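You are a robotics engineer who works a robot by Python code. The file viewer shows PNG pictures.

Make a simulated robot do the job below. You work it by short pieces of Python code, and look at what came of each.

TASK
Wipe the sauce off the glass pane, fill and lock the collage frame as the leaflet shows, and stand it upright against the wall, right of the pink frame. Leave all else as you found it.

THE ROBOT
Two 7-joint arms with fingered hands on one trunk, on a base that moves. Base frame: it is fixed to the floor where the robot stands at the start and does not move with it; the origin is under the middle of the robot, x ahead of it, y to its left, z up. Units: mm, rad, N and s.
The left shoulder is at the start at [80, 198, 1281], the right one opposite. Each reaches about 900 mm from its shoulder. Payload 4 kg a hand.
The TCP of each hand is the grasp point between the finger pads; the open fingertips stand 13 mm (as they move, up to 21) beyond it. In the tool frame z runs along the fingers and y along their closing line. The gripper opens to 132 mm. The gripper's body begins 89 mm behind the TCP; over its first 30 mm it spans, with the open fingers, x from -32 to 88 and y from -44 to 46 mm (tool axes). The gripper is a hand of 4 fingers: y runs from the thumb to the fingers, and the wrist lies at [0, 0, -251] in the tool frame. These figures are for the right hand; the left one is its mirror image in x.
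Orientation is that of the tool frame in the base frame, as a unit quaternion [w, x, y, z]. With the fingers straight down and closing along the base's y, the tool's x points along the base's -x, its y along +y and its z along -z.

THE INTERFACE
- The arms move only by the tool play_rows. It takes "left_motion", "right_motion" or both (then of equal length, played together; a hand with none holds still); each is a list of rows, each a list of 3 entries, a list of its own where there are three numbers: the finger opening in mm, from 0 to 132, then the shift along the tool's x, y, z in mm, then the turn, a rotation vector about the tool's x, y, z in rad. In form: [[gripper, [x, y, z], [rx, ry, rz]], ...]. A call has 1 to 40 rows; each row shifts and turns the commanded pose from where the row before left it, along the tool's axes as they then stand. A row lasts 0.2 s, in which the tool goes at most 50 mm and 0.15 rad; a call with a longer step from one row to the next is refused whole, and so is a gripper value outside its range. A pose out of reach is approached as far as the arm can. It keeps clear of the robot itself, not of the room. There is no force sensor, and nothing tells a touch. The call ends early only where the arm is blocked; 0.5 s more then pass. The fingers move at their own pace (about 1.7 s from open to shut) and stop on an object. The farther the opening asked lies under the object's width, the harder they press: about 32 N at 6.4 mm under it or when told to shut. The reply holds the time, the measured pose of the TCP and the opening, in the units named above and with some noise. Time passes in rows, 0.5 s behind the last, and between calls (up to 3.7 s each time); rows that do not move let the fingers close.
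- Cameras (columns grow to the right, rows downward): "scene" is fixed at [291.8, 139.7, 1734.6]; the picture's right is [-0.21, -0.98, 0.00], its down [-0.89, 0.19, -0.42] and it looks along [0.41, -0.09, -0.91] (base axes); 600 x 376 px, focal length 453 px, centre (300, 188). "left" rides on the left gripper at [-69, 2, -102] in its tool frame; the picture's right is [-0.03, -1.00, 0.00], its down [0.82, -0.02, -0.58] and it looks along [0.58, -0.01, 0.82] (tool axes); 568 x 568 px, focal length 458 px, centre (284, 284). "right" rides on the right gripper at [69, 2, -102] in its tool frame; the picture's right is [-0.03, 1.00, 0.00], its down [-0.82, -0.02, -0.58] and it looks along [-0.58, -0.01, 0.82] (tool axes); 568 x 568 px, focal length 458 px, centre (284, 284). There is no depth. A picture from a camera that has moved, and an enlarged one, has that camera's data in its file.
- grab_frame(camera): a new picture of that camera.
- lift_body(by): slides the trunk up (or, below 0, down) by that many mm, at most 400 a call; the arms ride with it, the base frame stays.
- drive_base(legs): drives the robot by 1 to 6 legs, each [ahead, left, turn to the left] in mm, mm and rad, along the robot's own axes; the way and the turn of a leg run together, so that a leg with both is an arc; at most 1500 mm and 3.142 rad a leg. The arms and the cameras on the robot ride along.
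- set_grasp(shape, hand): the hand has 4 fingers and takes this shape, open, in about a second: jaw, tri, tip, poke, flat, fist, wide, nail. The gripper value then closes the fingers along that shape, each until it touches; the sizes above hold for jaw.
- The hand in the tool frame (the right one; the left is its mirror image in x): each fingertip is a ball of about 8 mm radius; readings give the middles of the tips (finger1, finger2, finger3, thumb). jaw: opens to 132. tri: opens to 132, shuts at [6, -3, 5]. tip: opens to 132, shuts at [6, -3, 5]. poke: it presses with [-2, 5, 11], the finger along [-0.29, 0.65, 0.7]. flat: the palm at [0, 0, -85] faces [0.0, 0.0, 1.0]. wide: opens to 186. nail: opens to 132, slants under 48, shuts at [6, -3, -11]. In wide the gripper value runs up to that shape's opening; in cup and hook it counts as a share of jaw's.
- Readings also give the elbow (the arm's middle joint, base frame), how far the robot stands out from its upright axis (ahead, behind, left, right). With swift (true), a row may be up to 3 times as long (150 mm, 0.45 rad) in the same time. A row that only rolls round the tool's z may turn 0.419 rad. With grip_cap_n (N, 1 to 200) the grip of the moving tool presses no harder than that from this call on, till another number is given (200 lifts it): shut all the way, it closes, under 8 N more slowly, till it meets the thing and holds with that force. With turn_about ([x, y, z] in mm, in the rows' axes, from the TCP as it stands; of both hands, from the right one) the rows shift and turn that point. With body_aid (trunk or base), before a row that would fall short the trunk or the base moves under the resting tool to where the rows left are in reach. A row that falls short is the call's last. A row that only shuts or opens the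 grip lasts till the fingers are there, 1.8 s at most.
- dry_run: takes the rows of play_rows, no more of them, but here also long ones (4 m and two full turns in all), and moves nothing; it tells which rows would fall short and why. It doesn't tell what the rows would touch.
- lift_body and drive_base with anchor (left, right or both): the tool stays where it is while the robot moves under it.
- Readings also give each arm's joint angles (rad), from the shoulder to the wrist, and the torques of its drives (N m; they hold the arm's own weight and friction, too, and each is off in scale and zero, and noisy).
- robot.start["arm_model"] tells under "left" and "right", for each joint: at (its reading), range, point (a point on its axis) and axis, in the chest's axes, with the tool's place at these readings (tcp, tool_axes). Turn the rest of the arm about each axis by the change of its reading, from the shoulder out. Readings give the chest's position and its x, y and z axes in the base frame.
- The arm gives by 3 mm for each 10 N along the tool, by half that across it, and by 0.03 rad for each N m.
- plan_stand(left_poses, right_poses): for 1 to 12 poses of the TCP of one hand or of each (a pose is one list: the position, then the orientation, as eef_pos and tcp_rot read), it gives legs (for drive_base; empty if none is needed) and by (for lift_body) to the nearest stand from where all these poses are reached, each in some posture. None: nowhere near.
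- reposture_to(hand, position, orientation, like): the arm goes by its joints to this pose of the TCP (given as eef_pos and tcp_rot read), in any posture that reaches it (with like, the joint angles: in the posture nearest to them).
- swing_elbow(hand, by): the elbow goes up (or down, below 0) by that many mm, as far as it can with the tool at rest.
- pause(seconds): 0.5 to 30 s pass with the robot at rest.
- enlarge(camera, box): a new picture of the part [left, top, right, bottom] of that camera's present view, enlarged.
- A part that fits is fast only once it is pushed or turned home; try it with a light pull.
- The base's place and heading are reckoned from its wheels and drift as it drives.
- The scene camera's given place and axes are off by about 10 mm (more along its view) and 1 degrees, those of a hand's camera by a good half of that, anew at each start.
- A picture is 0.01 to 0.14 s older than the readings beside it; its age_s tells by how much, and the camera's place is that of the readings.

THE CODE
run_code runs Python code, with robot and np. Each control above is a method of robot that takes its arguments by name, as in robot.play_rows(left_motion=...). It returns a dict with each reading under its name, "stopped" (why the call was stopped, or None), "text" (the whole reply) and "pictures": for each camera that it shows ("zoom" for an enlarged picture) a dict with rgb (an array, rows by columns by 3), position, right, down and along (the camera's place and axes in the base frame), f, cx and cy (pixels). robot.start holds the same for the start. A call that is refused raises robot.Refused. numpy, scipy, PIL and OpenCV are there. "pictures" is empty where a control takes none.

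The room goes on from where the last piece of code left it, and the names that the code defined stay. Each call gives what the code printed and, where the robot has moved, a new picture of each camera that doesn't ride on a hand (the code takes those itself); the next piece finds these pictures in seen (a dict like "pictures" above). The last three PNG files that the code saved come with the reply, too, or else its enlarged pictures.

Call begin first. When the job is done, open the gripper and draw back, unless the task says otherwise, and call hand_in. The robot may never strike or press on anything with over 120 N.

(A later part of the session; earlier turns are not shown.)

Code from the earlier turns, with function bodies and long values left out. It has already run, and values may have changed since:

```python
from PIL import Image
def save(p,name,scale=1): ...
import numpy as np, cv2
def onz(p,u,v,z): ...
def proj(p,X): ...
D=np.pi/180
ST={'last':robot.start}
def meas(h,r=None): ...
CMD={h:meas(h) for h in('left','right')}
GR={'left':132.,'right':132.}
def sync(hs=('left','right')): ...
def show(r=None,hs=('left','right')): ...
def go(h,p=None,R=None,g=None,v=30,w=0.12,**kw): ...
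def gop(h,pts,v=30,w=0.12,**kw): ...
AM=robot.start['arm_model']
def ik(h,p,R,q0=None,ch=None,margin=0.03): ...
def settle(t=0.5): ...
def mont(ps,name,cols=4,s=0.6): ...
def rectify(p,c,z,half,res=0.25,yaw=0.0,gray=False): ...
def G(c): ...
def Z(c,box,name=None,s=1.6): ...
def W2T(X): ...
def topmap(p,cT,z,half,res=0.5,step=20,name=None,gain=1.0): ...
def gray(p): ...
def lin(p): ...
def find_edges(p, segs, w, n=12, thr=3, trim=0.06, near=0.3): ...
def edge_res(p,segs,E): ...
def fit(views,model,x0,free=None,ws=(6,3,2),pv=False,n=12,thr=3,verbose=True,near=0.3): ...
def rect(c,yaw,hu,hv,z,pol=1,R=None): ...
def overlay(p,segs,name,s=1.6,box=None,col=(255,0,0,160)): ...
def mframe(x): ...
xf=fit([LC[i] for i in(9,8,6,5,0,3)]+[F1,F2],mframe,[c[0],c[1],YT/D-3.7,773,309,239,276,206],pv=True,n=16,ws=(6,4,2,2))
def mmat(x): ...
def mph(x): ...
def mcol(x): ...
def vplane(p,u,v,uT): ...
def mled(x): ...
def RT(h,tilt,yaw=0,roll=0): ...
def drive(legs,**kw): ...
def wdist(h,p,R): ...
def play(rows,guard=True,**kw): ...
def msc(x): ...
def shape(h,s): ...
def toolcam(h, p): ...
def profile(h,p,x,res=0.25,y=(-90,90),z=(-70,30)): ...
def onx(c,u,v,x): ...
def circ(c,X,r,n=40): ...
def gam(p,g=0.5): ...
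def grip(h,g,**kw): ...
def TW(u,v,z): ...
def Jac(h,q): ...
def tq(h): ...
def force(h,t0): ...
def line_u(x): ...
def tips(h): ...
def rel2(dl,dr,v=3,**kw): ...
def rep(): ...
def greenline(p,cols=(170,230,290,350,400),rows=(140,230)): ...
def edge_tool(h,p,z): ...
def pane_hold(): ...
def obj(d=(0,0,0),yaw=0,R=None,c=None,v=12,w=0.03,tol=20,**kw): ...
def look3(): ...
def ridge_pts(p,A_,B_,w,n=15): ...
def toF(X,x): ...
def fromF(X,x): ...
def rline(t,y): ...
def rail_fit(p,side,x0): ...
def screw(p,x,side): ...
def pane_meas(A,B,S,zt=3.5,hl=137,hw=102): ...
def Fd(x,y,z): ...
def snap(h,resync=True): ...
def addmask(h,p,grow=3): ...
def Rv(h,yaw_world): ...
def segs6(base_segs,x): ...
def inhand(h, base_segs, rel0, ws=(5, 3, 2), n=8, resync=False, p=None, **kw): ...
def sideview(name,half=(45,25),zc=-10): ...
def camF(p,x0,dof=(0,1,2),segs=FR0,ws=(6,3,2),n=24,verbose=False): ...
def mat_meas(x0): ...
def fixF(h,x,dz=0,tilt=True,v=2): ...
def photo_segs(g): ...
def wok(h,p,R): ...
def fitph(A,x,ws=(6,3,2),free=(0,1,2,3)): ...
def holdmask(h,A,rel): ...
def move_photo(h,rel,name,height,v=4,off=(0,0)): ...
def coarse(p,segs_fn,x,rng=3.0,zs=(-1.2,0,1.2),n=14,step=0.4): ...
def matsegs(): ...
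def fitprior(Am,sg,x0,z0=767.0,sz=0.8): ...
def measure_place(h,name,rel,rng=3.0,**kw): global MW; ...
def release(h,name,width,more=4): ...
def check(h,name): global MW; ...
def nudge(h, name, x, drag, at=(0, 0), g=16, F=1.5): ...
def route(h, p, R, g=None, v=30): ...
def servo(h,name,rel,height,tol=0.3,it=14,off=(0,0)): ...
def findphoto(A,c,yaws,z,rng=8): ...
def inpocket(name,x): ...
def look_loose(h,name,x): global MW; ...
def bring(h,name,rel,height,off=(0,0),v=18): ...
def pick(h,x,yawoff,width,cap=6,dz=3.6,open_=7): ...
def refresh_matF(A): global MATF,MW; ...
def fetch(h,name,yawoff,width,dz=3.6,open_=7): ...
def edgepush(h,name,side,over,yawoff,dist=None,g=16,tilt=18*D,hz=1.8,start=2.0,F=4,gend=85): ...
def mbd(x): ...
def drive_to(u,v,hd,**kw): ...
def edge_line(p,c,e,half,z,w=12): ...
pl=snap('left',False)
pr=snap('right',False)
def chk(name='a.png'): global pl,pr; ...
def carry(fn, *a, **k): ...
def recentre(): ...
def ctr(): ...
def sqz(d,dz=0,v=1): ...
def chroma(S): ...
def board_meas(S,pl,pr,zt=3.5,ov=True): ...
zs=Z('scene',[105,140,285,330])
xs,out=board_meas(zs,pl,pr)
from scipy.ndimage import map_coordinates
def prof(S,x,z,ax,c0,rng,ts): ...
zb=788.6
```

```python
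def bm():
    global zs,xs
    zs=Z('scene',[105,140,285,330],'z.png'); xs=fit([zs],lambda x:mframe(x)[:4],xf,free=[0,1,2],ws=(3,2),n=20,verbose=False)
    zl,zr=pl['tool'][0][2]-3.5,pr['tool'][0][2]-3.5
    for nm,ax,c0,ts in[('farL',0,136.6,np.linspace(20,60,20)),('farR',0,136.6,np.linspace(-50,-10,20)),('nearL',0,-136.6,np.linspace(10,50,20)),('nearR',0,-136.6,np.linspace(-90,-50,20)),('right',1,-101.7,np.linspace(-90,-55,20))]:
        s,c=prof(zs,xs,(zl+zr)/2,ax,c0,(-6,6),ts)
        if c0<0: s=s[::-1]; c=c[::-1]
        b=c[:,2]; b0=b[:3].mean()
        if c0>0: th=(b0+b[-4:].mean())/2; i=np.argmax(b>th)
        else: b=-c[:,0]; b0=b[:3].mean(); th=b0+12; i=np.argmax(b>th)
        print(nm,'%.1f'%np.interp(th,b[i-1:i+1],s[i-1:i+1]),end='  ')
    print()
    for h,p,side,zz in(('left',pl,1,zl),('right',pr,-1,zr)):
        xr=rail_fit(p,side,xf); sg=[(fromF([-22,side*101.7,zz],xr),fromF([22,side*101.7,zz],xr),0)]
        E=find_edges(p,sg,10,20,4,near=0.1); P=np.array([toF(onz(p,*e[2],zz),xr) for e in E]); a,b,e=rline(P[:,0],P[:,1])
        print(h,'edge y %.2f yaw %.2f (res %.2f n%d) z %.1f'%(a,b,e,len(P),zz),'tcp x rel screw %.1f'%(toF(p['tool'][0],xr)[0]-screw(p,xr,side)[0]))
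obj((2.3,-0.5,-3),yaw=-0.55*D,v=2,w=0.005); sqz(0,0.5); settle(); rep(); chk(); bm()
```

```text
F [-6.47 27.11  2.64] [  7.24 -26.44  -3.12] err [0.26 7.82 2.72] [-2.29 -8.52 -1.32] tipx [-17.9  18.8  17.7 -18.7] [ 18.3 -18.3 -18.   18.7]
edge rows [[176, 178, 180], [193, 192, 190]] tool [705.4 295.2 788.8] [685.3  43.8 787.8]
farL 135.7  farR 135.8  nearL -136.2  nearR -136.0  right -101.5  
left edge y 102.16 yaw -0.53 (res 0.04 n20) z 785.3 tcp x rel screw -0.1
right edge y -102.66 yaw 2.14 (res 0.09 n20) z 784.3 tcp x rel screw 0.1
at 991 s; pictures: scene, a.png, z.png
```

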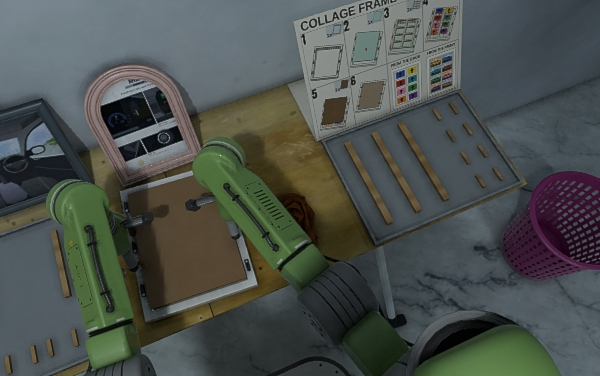

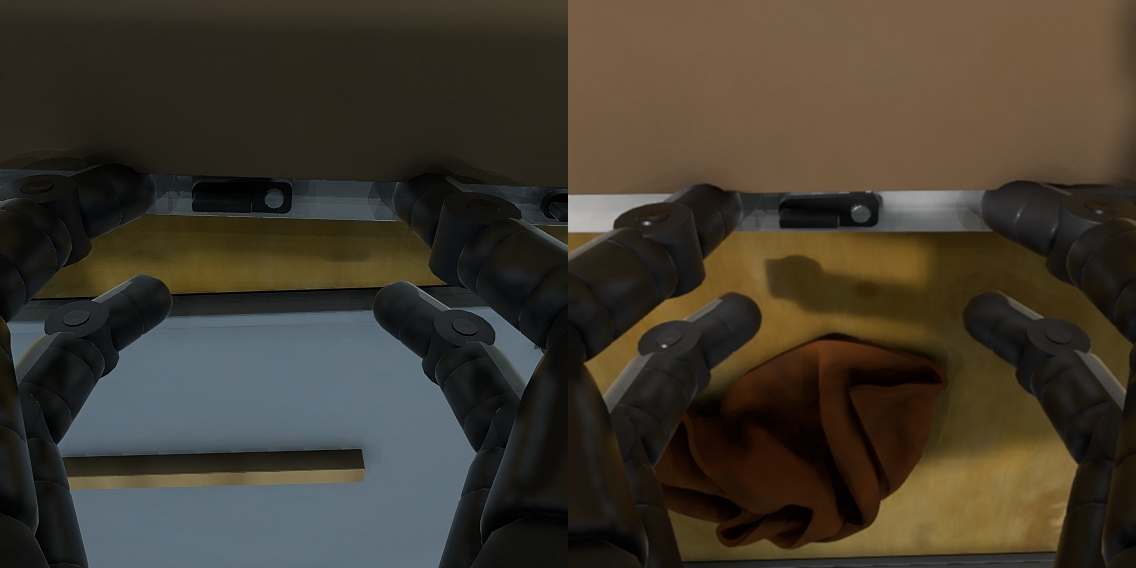

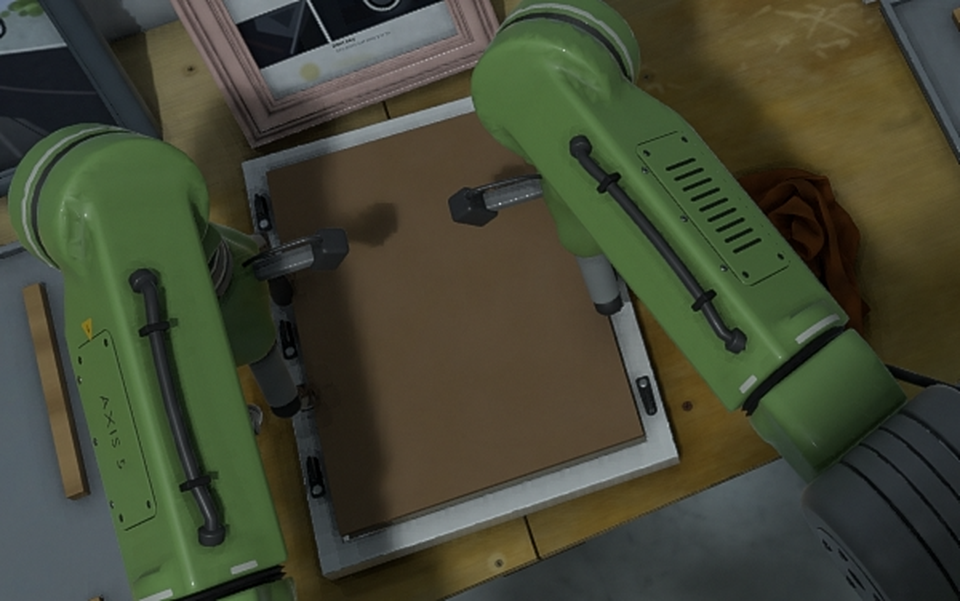

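```python
obj((0,0.1,-1.8),v=1); 
sqz(-5,0,v=1.5); settle(); rep(); chk(); bm()
```

```text
F [-6.93 13.71  4.77] [  8.31 -13.75  -3.34] err [1.6  4.43 4.42] [-2.68 -4.2   0.28] tipx [-17.9  18.8  17.7 -19.3] [ 18.8 -18.3 -18.   19.2]
edge rows [[173, 211, 177], [191, 189, 188]] tool [704.8 296.  789.5] [685.4  44.9 788.2]
farL 136.1  farR 136.2  nearL -136.5  nearR -136.2  right -101.3  
left edge y 101.36 yaw -0.31 (res 0.04 n20) z 786.0 tcp x rel screw 0.8
right edge y -102.57 yaw 2.58 (res 0.07 n20) z 784.7 tcp x rel screw -0.2
at 993 s; pictures: scene, a.png, z.png
```

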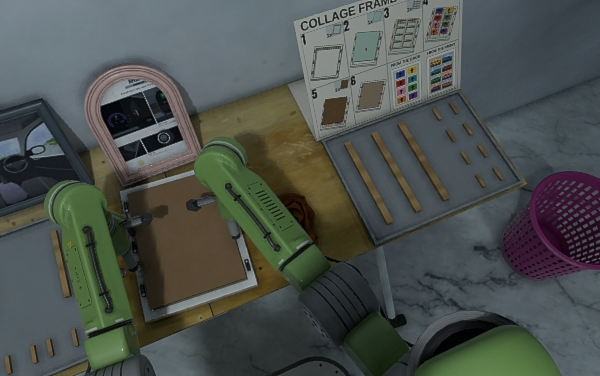

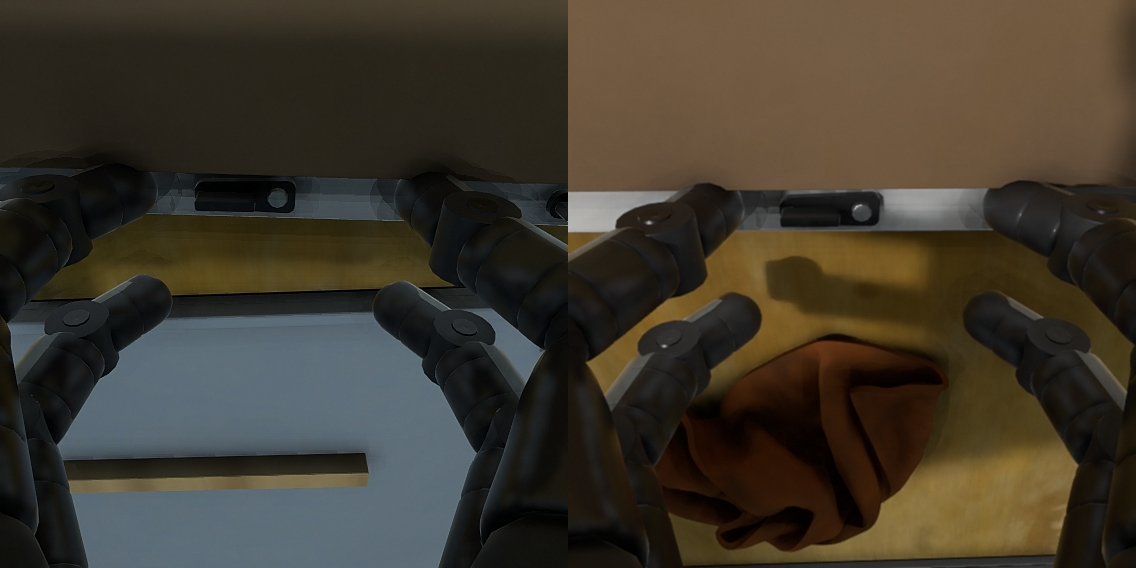

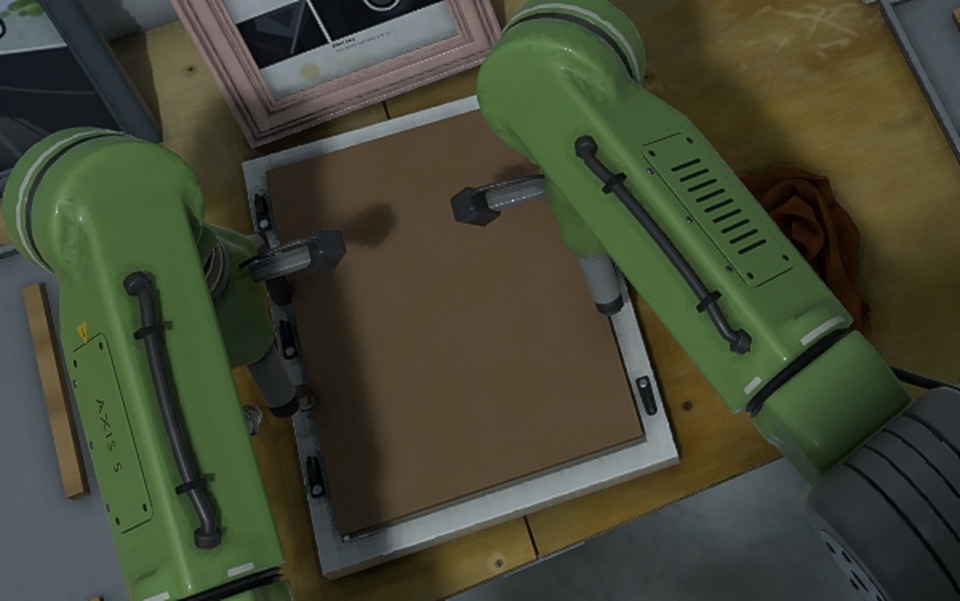

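```python
obj((0,0.2,-1.2),v=1)
sqz(-3,0,v=0.7); settle(); rep(); chk(); bm()
```

```text
F [-7.82  8.46  7.92] [ 8.98 -7.91 -3.3 ] err [1.98 1.12 5.22] [-2.14 -1.78  1.58] tipx [-17.6  18.8  17.7 -18.5] [ 18.8 -18.3 -18.   18.7]
edge rows [[171, 175, 177], [190, 188, 187]] tool [706.  294.9 787.6] [685.4  44.  787.5]
farL 137.2  farR 137.3  nearL -135.6  nearR -135.5  right -101.7  
left edge y 101.83 yaw -0.33 (res 0.06 n20) z 784.1 tcp x rel screw 1.4
right edge y -103.00 yaw 2.29 (res 0.04 n20) z 784.0 tcp x rel screw 0.5
at 996 s; pictures: scene, a.png, z.png
```

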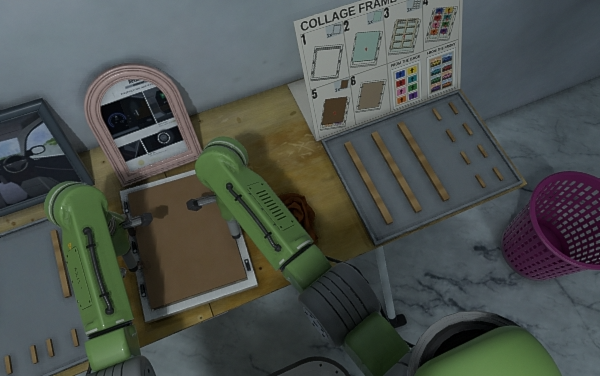

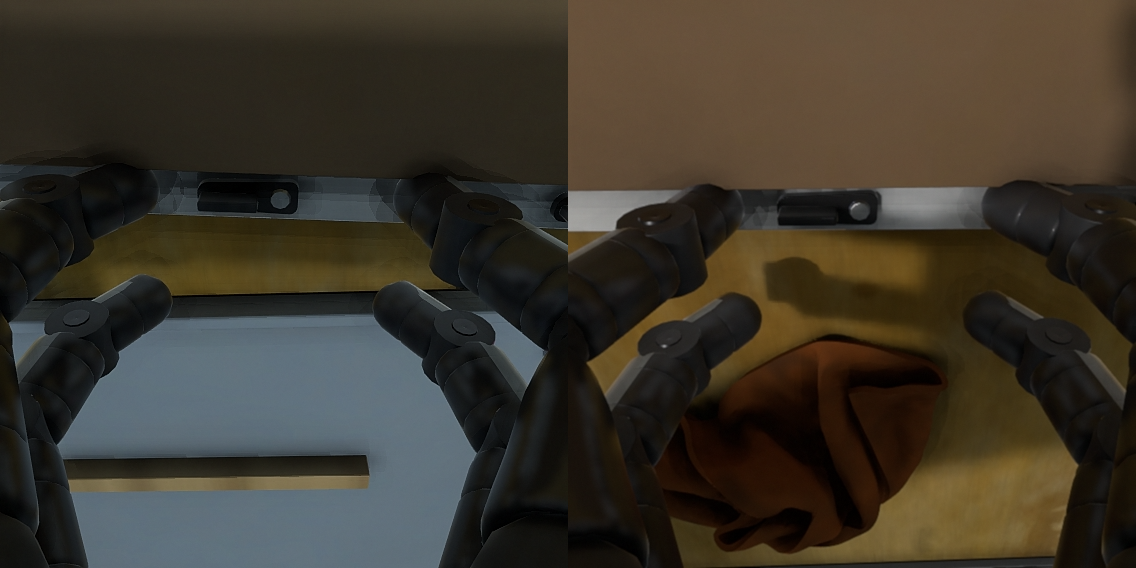

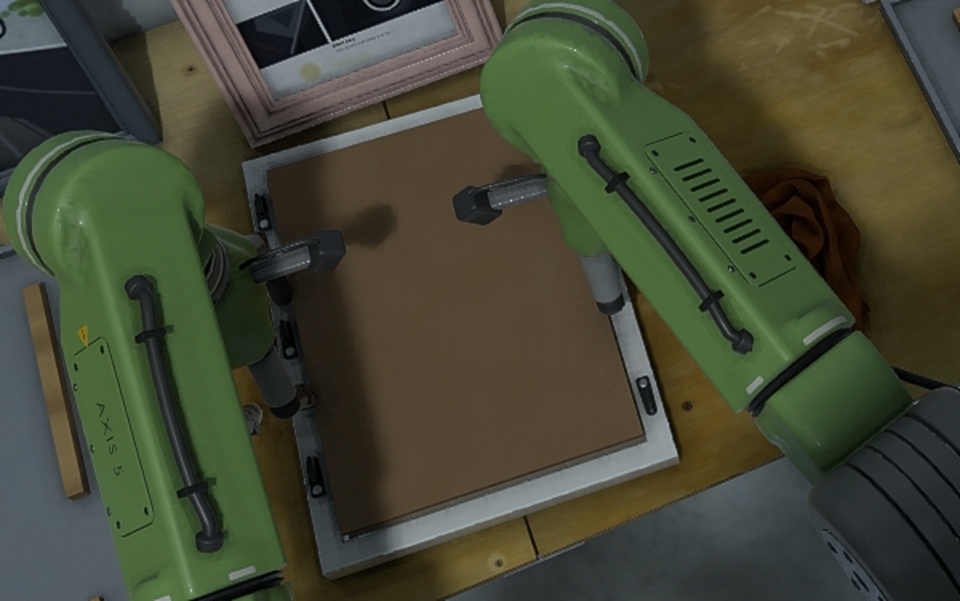

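```python
obj((-1.0,0.5,0),v=1); settle(); rep(); chk(); bm()
sqz(-4.5,0,v=0.5); settle(); rep(); chk(); bm()
```

```text
F [-6.7  7.3  7.2] [ 9.33 -6.94 -3.65] err [0.88 1.36 5.72] [-1.49 -2.    1.68] tipx [-18.7  18.8  17.7 -17.8] [ 18.8 -18.3 -18.   18.8]
edge rows [[171, 174, 177], [190, 188, 187]] tool [704.7 295.8 788.5] [685.   44.2 787.6]
farL 136.6  farR 136.7  nearL -136.2  nearR -136.1  right -101.2  
left edge y 101.58 yaw -0.52 (res 0.06 n20) z 785.0 tcp x rel screw -0.0
right edge y -102.84 yaw 2.48 (res 0.06 n20) z 784.1 tcp x rel screw 0.0
F [-4.41 -0.66  5.19] [ 8.48  1.68 -1.77] err [ 0.27 -2.15  4.12] [-1.62  1.35  1.88] tipx [-18.2  18.8  17.7 -19.2] [ 18.8 -18.3 -18.   17.4]
edge rows [[151, 155, 158], [166, 166, 165]] tool [706.3 296.6 787.4] [684.3  42.4 789.7]
farL 131.5  farR 131.6  nearL -139.8  nearR -139.7  right -101.1  
left edge y 99.99 yaw 0.09 (res 0.04 n19) z 783.9 tcp x rel screw 0.5
right edge y -102.15 yaw 1.80 (res 0.04 n13) z 786.2 tcp x rel screw -0.5
at 1000 s; pictures: scene, a.png, z.png
```

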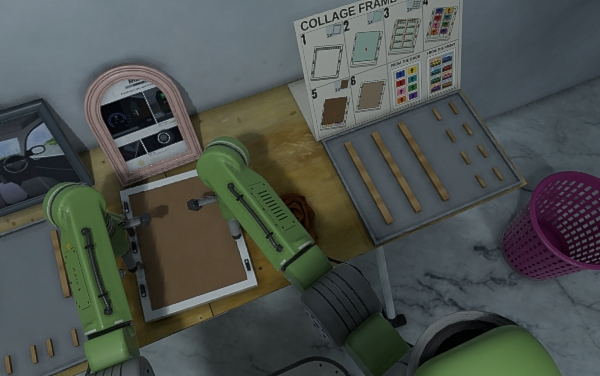

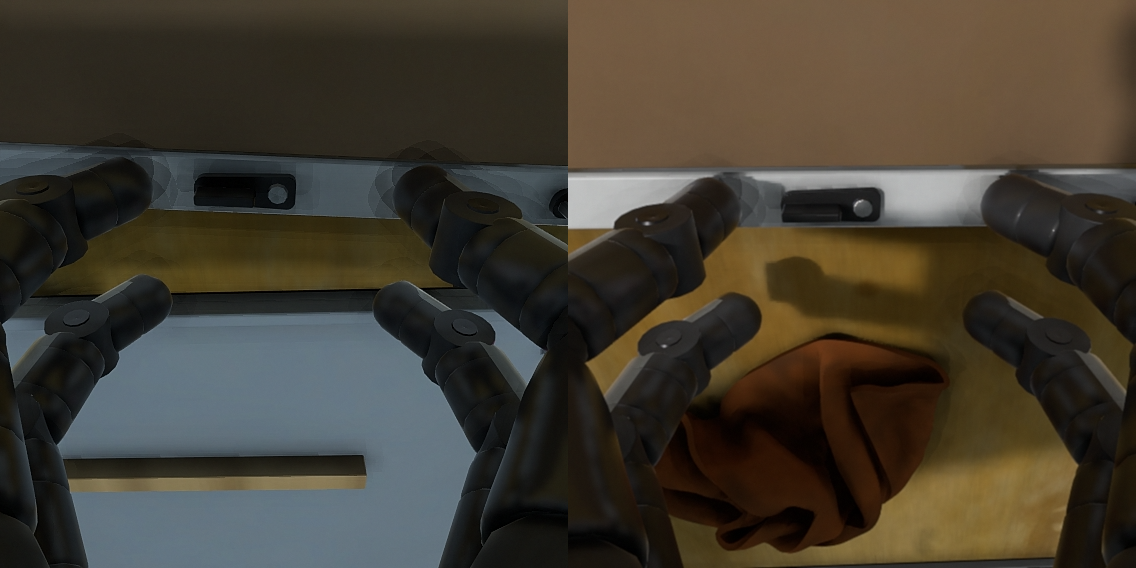

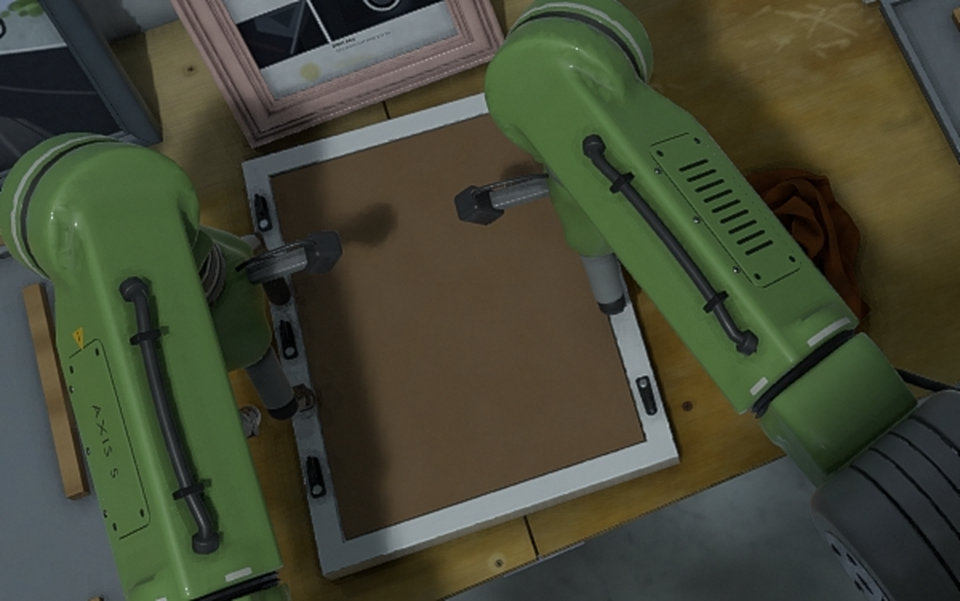

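```python
rel2((0,2,12),(0,-2,12),v=4,tol=15); settle(); sync()
rel2((0,0,50),(0,0,50),v=15); settle()
pl=snap('left'); pr=snap('right'); mont([pl,pr],'a.png',2,1.0)
Z('scene',[310,70,400,140],'l.png',1.8)
Z('scene',[105,150,285,330],'z.png')
```

```text
at 1004 s; pictures: scene, a.png, l.png, z.png
```

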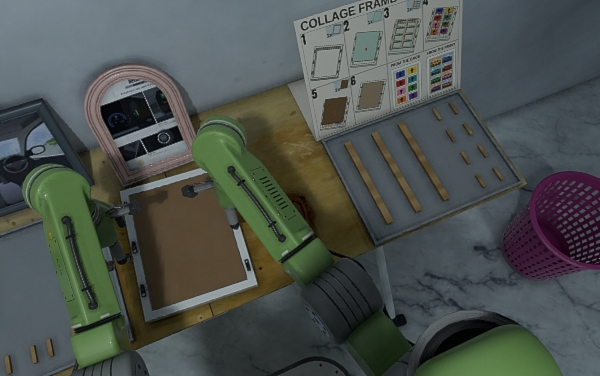

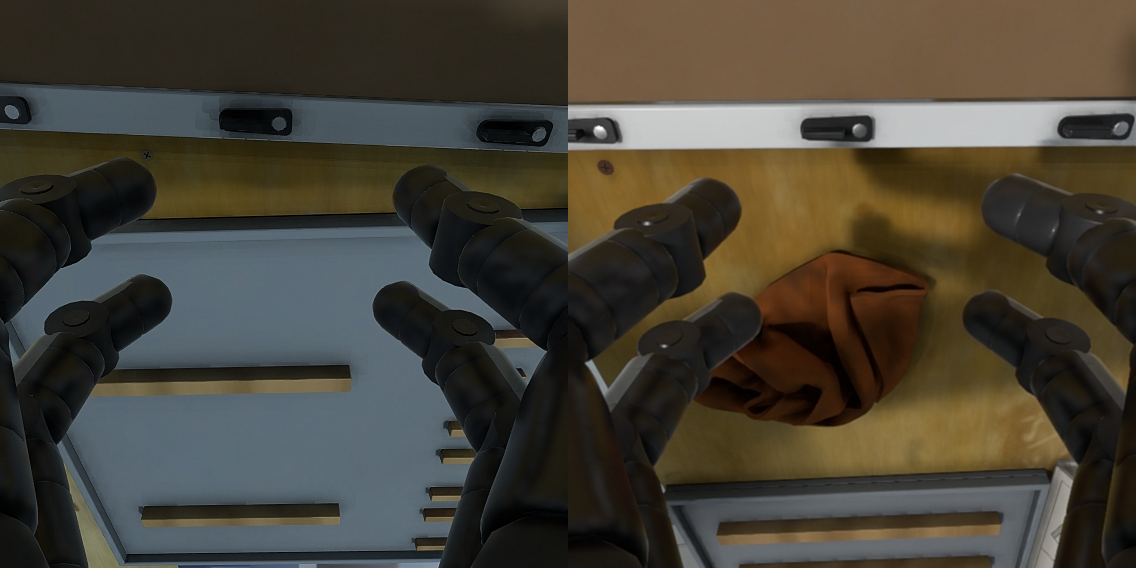

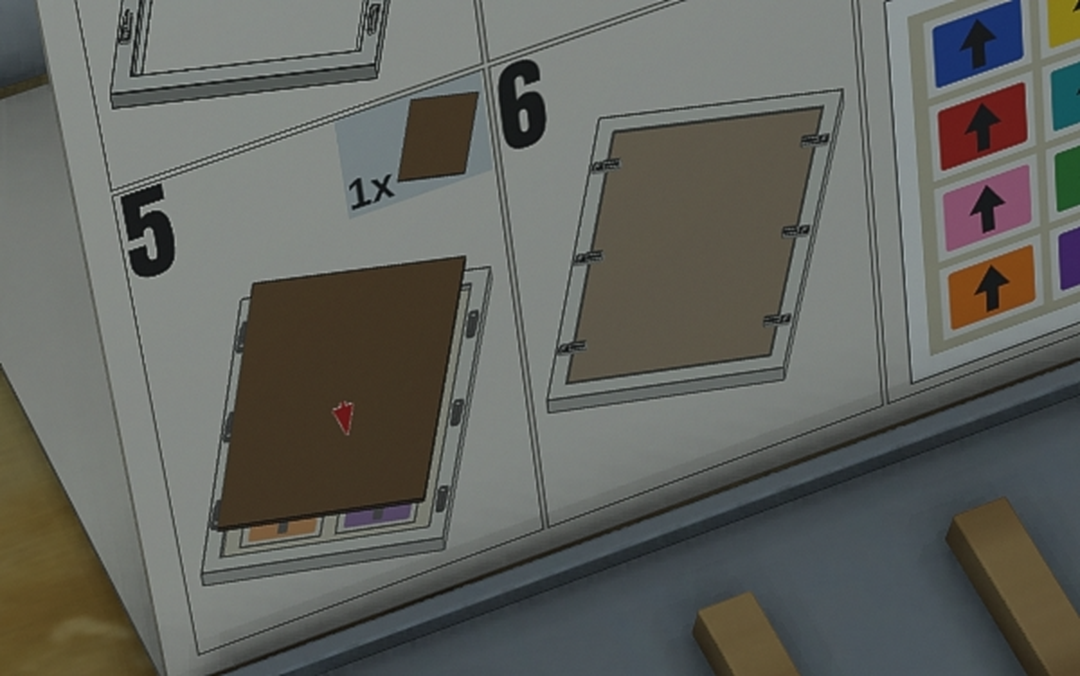

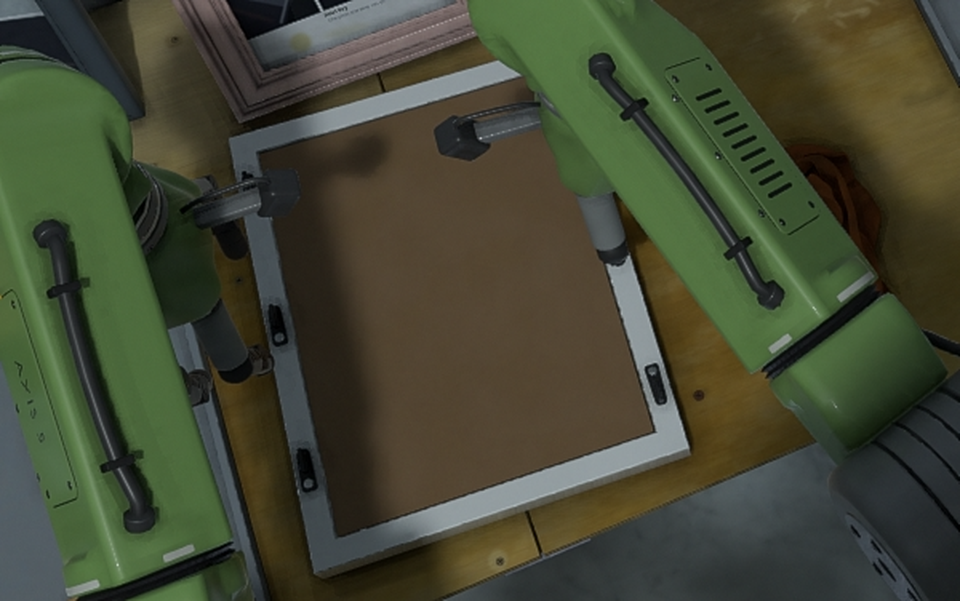

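```python
rel2((0,0,30),(0,0,30),v=15)
shape('right','poke'); shape('left','poke'); settle()
print(GR,ST['last']['right_fingertips'],ST['last']['left_fingertips']); show()
pl=snap('left'); pr=snap('right'); mont([pl,pr],'a.png',2,1.0)
```

```text
{'left': 132.0, 'right': 132.0} [[17.7, 10.7, -32.8], [-18.0, 10.7, -33.5], [-18.2, -11.2, -32.5], [0.7, 0.2, 5.9]] [[-18.4, 10.4, -32.7], [18.0, 11.1, -32.3], [17.9, -11.4, -33.1], [-0.6, -0.3, 5.8]]
left pos [630.4 435.7 879.1] err [-0.02  0.82 -1.27] rot err [ 0.12 -0.07  0.25] open 0.3 q [-0.037, -0.026, 1.459, 0.513, 1.004, -2.527, 0.981] elb [336.4, 388.2, 1054.3]
right pos [663.1 177.8 882.4] err [ 1.49 -0.04  1.87] rot err [ 0.04  0.02 -0.14] open 0.0 q [-0.267, -0.051, 1.595, 0.346, 0.918, -2.421, 1.258] elb [393.7, 43.8, 1073.4]
stopped None t 1009.7 base [130.1, 150.0, 0.199] chest [133.4, 151.2, 1208.0]
at 1010 s; pictures: scene, a.png
```

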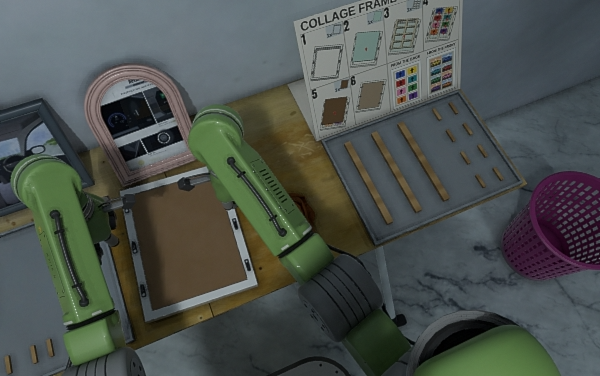

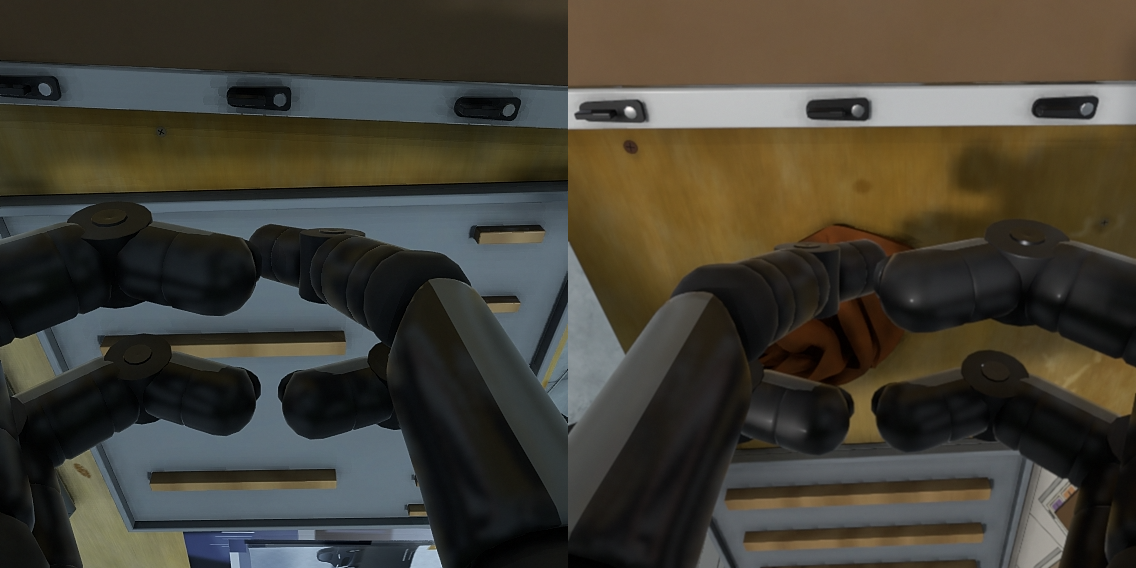

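```python
def screw_at(p,x,fx,side,z=777):
    c=fromF([fx,side*111.5,z],x)
    im=rectify(p,c,z,7,0.1,x[2]*D,gray=True); im=cv2.GaussianBlur(im,(0,0),2); n=im.shape[0]
    k=np.zeros((91,91),np.float32); cv2.circle(k,(45,45),40,-1,-1); cv2.circle(k,(45,45),25,1,-1); k[k>0]/=(k>0).sum(); k[k<0]/=(k<0).sum()
    r=cv2.filter2D(im,-1,k)[30:n-30,30:n-30]; i,j=np.unravel_index(np.argmax(r),r.shape); m=(r.shape[0]-1)/2
    return np.array([fx+(m-i)*0.1,side*111.5+(m-j)*0.1])
for p,side in((pl,1),(pr,-1)):
    print(side,[screw_at(p,xf,fx,side).round(1) for fx in(-100,0,100)], rail_fit(p,side,xf))
for h,side,yaws in(('left',1,(-90,0,45,70,100)),('right',-1,(90,114,130))):
    for yw in yaws:
        print(h,yw,[(round(ik(h,fromF([fx+10*side,side*108,789],xf),Rv(h,(xf[2]+yw)*D))[1],1),round(float(wok(h,fromF([fx+10*side,side*108,789],xf),Rv(h,(xf[2]+yw)*D))))) for fx in(-100,0,100)])
print(AM['left']['range'],AM['right']['range'])
```

```text
1 [array([-98.2, 111.4]), array([  2.7, 111. ]), array([103.4, 110.8])] [645.33 307.39   7.42]
-1 [array([-100.4, -113.4]), array([  -0.8, -113.6]), array([  99. , -113.8])] [645.45 306.51   7.52]
left -90 [(0.0, 6), (0.0, 102), (0.0, 197)]
left 0 [(0.0, 6), (0.0, 102), (0.0, 197)]
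left 45 [(23.6, 6), (3.7, 102), (0.0, 197)]
left 70 [(77.7, 6), (64.5, 102), (63.3, 197)]
left 100 [(0.0, 6), (0.0, 102), (0.0, 197)]
right 90 [(0.0, 2), (0.0, 90), (0.0, 179)]
right 114 [(0.0, 2), (0.0, 90), (0.0, 179)]
right 130 [(0.0, 2), (0.0, 90), (0.0, 179)]
[[-1.8675, 1.8675], [-1.15192, 2.16421], [-0.45379, 1.65806], [0.03491, 2.56563], [-2.86234, 2.86234], [-2.86234, 2.86234], [-3.00197, 3.00197]] [[-1.8675, 1.8675], [-1.15192, 2.16421], [-0.45379, 1.65806], [0.03491, 2.56563], [-2.86234, 2.86234], [-2.86234, 2.86234], [-3.00197, 3.00197]]
at 1010 s; pictures: none, as the robot has not moved
```

```python
BALL={'right':np.array([0.5,0,5.8]),'left':np.array([-0.5,0,5.8])}
def ballpos(piv,th,r=18.5,gap=0,z=783.5,x=None):
    # piv in F coords, th fin direction in F; the ball trails a clockwise turn
    e=np.array([np.cos(th),np.sin(th)]); n=np.array([-e[1],e[0]]); q=piv+r*e+(9.7+gap)*n
    return fromF([*q,z],xf)
Rr=Rv('right',(xf[2]+115)*D)
piv=np.array([-0.8,-113.6])
go('right',ballpos(piv,np.pi,gap=3,z=815)-Rr@BALL['right'],Rr,v=15); settle()
pr=snap('right'); piv2=screw_at(pr,xf,0,-1); print(piv2, toF(pr['tool'][0],xf)); save(pr,'a.png',1.6)
for yw in(-170,-185,-200):
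    print(yw,[(ik('left',fromF([fx+10,108,789],xf),Rv('left',(xf[2]+yw)*D))) for fx in(-100,100)])
```

```text
[  -0.25 -113.25] [ -18.87 -126.51  820.88]
-170 [(array([-0.08, -0.41,  1.2 ,  1.16,  1.02, -2.54, -0.37]), 7.455940931042474e-05), (array([-0.08,  0.62,  0.57,  0.5 ,  0.7 , -2.08, -0.68]), 9.485626037644983e-05)]
-185 [(array([-0.08, -0.39,  1.15,  1.21,  1.05, -2.58, -0.6 ]), 0.0007513896513158402), (array([-0.08,  0.63,  0.51,  0.57,  0.72, -2.11, -0.93]), 0.0008371434365548655)]
-200 [(array([-0.08, -0.38,  1.14,  1.22,  1.06, -2.59, -0.85]), 6.522146854616932e-05), (array([-0.08,  0.65,  0.43,  0.66,  0.75, -2.15, -1.16]), 0.0037166500271281345)]
at 1012 s; pictures: scene, a.png
```

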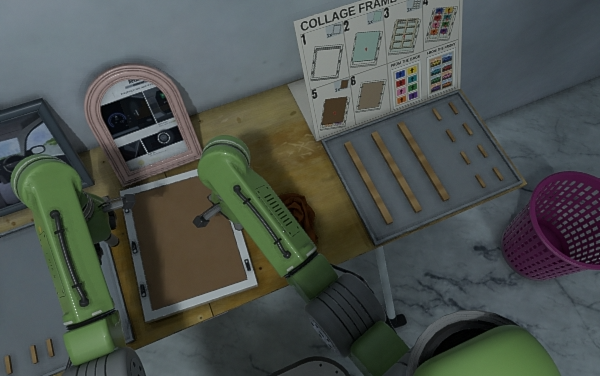

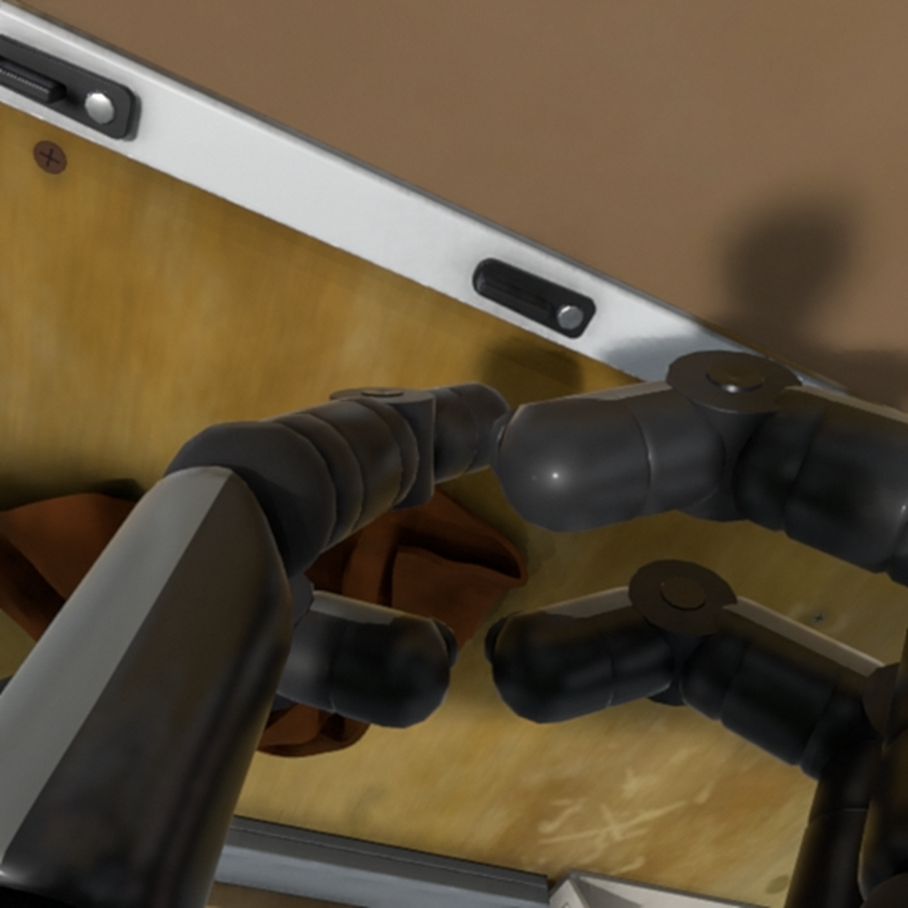

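```python
piv=piv2
def tp(h,R,*a,**k): return ballpos(*a,**k)-R@BALL[h]
go('right',tp('right',Rr,piv,np.pi,gap=3),Rr,v=6); settle(); t0=tq('right'); ims=[G('right')]
go('right',tp('right',Rr,piv,np.pi),Rr,v=1.5); print(force('right',t0))
for a in(10,20,30):
    go('right',tp('right',Rr,piv,np.pi-a*D),Rr,v=1.5); print(a,force('right',t0),W2T(meas('right')[0]-CMD['right'][0]))
ims.append(G('right')); mont(ims,'a.png',2,1.0)
zs=Z('scene',[105,150,285,330],'z.png'); print(fit([zs],lambda x:mframe(x)[:4],xf,free=[0,1,2],ws=(3,2),n=20)[:3],xs[:3])
```

```text
[ 0.8  -0.12 -0.06]
10 [-0.46 -1.23  0.88] [0.32 0.47 1.4 ]
20 [ 0.73 -1.24 -0.6 ] [-0.49  0.72 -0.2 ]
30 [-2.21 -1.25  1.98] [1.8  0.27 1.2 ]
fit n 70 med|r| 0.11 inl 0.96
[645.46 308.14   7.38] [645.45 308.14   7.37]
at 1018 s; pictures: scene, a.png, z.png
```

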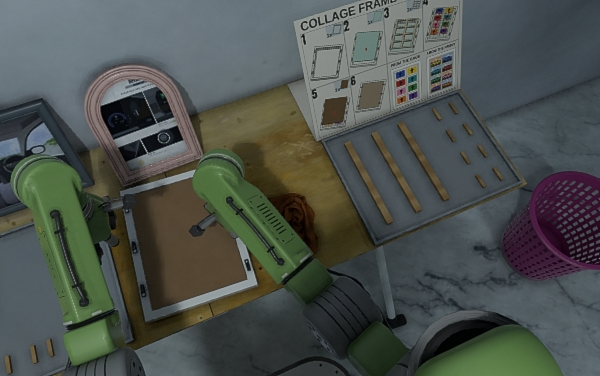

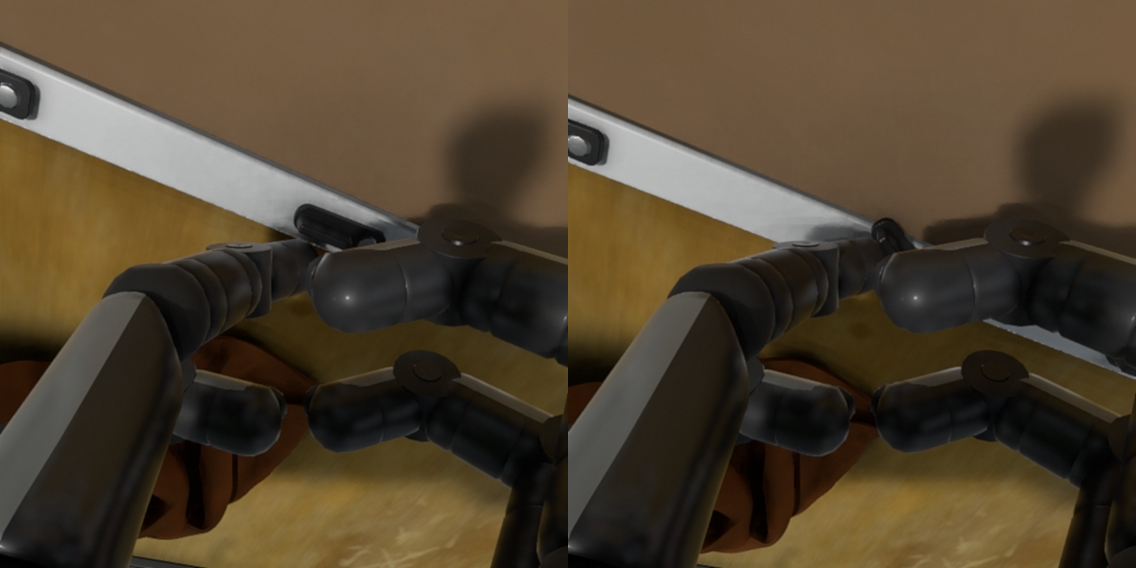

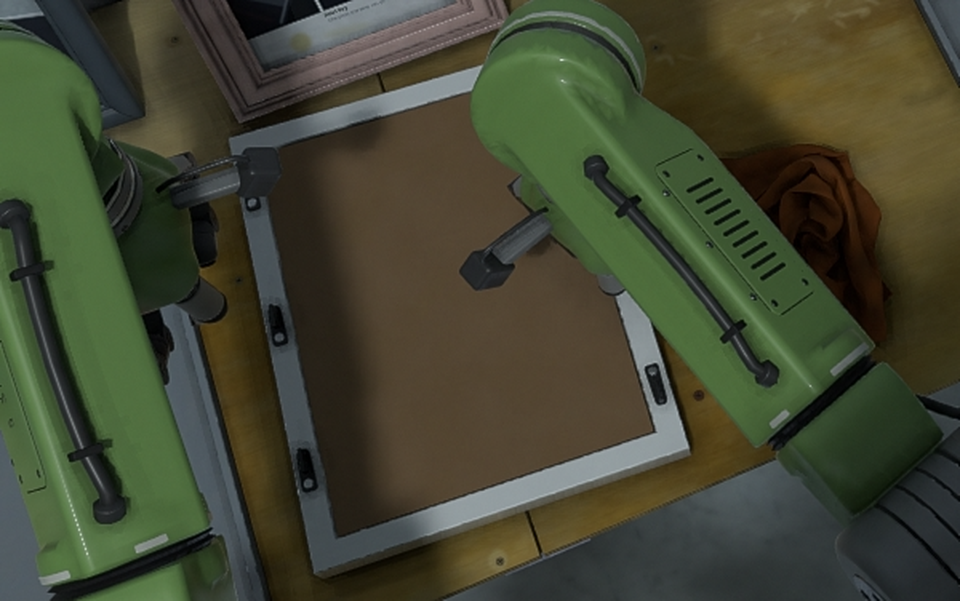

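```python
for a in(45,60,75,90):
    gop('right',[(tp('right',Rr,piv,np.pi-b*D),Rr,None) for b in(a-10,a-5,a)],v=3); print(a,force('right',t0),W2T(meas('right')[0]-CMD['right'][0]))
settle(0.5)
go('right',tp('right',Rr,piv,np.pi/2,gap=3),Rr,v=3); go('right',tp('right',Rr,piv,np.pi/2,gap=3,z=815),Rr,v=12)
go('right',tp('right',Rr,piv+[70,0],np.pi,gap=3,z=835),Rr,v=20); settle()
pr=snap('right'); save(pr,'a.png',1.6)
```

```text
45 [-0.13 -0.15  0.02] [ 1.19  1.87 -0.3 ]
60 [-1.62 -1.07  0.82] [ 0.93  0.7  -0.3 ]
75 [-1.21 -1.45  0.54] [-0.17  0.41  0.3 ]
90 [-2.21 -1.1   0.72] [0.23 0.43 0.2 ]
at 1025 s; pictures: scene, a.png
```

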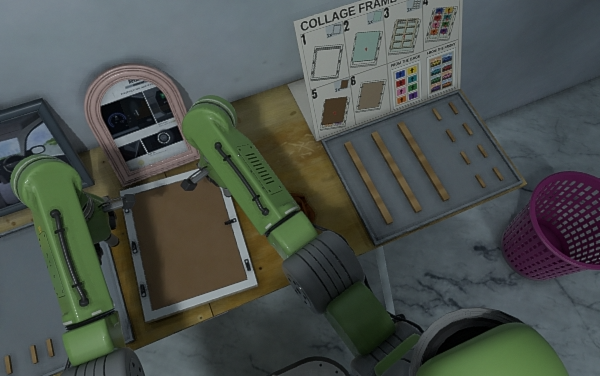

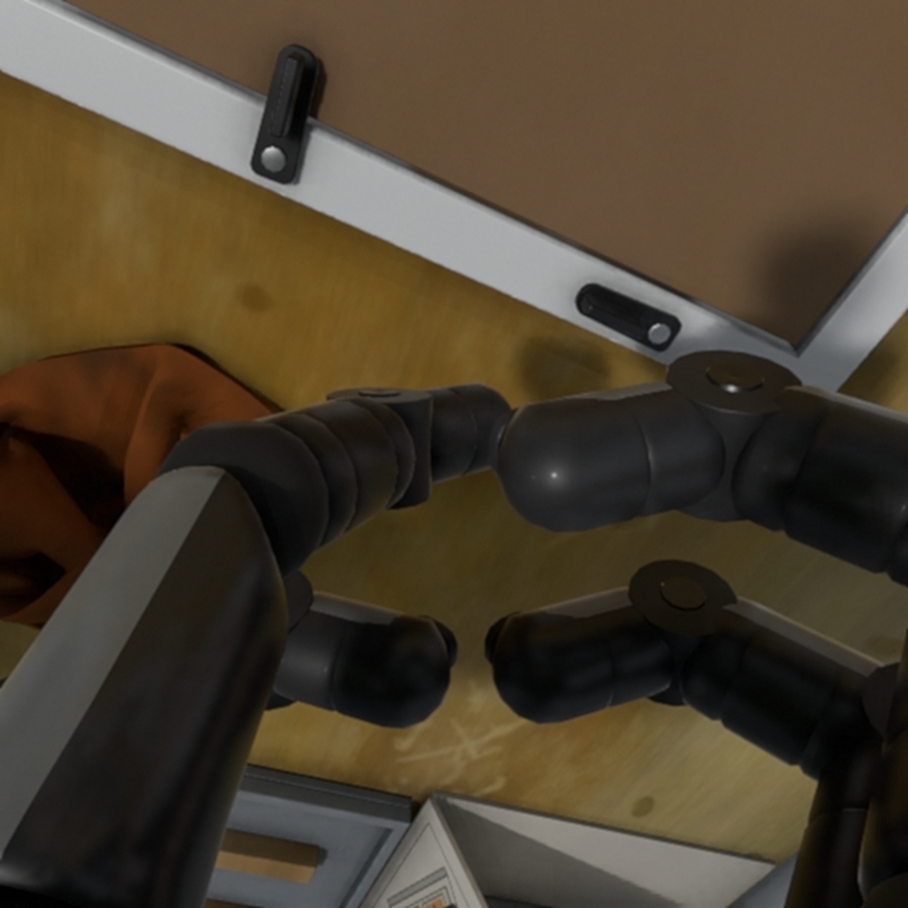

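```python
def tab_angle(p,fx,side,show_=False):
    pv=screw_at(p,xf,fx,side); im=rectify(p,fromF([*pv,775.5],xf),775.5,32,0.2,xf[2]*D); g=im.astype(float).mean(-1); n=g.shape[0]; best=[]
    for a in np.arange(-180,180,1.0):
        e=np.array([np.cos(a*D),np.sin(a*D)]); t=np.array([-e[1],e[0]])
        def S(rs,ts): 
            Q=np.array([r*e+s*t for r in rs for s in ts]); return map_coordinates(g,[(n-1)/2-Q[:,0]/0.2,(n-1)/2-Q[:,1]/0.2],order=1).mean()
        best.append(S(np.arange(8,22,1.),[-6.5,6.5])-S(np.arange(8,22,1.),[-3.5,0,3.5]))
    return np.arange(-180,180,1.0)[np.argmax(best)],im
a,im=tab_angle(pr,0,-1); print(a); Image.fromarray(im).resize((640,640)).save('b.png')
def turn_tab(h,R,fx,side,end=90):
    th0=0 if side>0 else np.pi
    piv=np.array([fx,side*112.5]); go(h,tp(h,R,piv,th0,gap=3,z=815),R,v=20); settle(0.5)
    p=snap(h); piv=screw_at(p,xf,fx,side); print('pivot',piv)
    assert np.linalg.norm(piv-[fx,side*112.])<4.5
    go(h,tp(h,R,piv,th0,gap=3),R,v=7); settle(0.5); t0=tq(h)
    go(h,tp(h,R,piv,th0),R,v=2)
    for a in np.linspace(0,end,4)[1:]:
        gop(h,[(tp(h,R,piv,th0-b*D),R,None) for b in np.linspace(a-end/3,a,6)[1:]],v=3); f=force(h,t0); print(round(a),f)
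        assert np.linalg.norm(f)<12
    go(h,tp(h,R,piv,th0-end*D,gap=3),R,v=3); go(h,tp(h,R,piv,th0-end*D,gap=3,z=815),R,v=12)
turn_tab('right',Rr,100,-1,90)
go('right',tp('right',Rr,np.array([70,-125]),np.pi,gap=3,z=835),Rr,v=20); settle(0.5)
pr=snap('right'); save(pr,'a.png',1.3); print(tab_angle(pr,100,-1)[0],tab_angle(pr,0,-1)[0])
```

```text
86.0
pivot [ 100.15 -113.35]
30 [-0.67 -0.57  0.09]
60 [ 0.44 -1.02 -0.88]
90 [-0.52 -0.33 -0.93]
86.0 85.0
at 1037 s; pictures: scene, b.png, a.png
```

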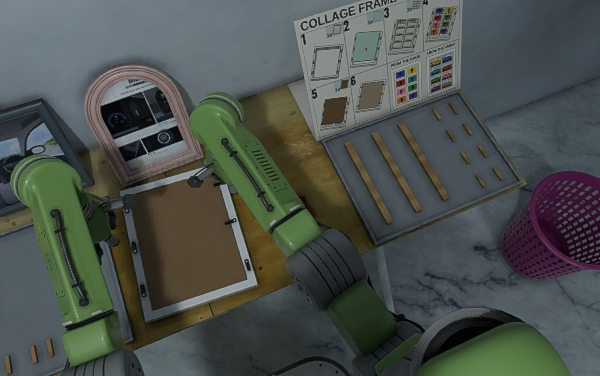

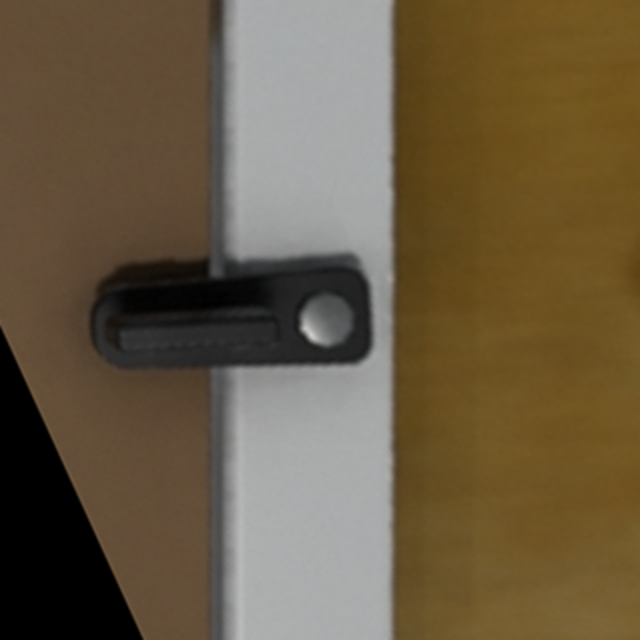

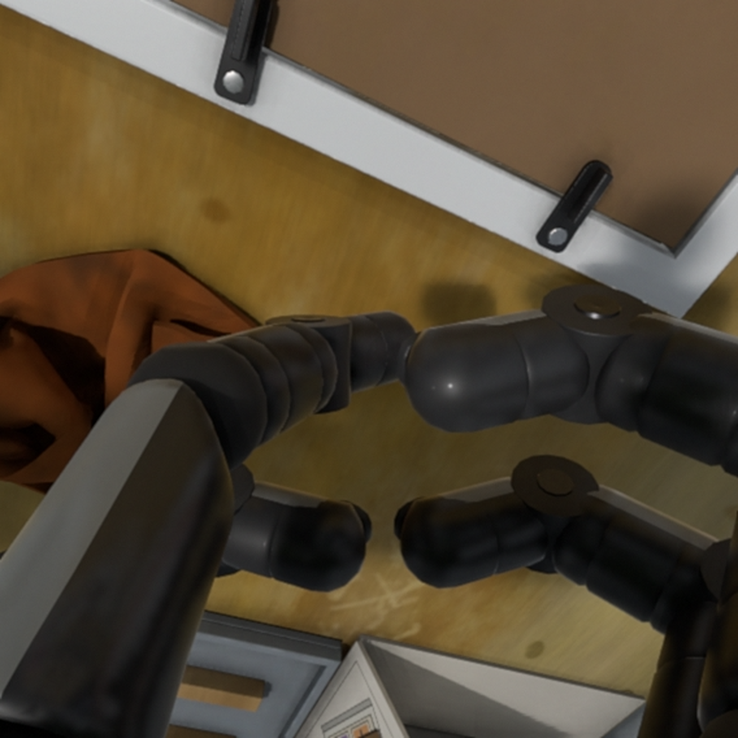

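```python
go('right',fromF([0,-170,880],xf),Rr,v=25)
Rl=Rv('left',(xf[2]-195)*D)
go('left',fromF([30,124,860],xf),Rv('left',(xf[2]-140)*D),v=20); go('left',None,Rl)
turn_tab('left',Rl,0,1,90)
go('left',tp('left',Rl,np.array([50,125]),0,gap=3,z=835),Rl,v=20); settle(0.5)
pl=snap('left'); save(pl,'a.png',1.3); a,im=tab_angle(pl,0,1); print(a); Image.fromarray(im).resize((640,640)).save('b.png')
```

```text
pivot [  1.85 110.85]
30 [0.33 3.1  2.55]
60 [-0.62 -0.21  0.83]
90 [1.59 0.65 2.4 ]
14.0
at 1054 s; pictures: scene, a.png, b.png
```

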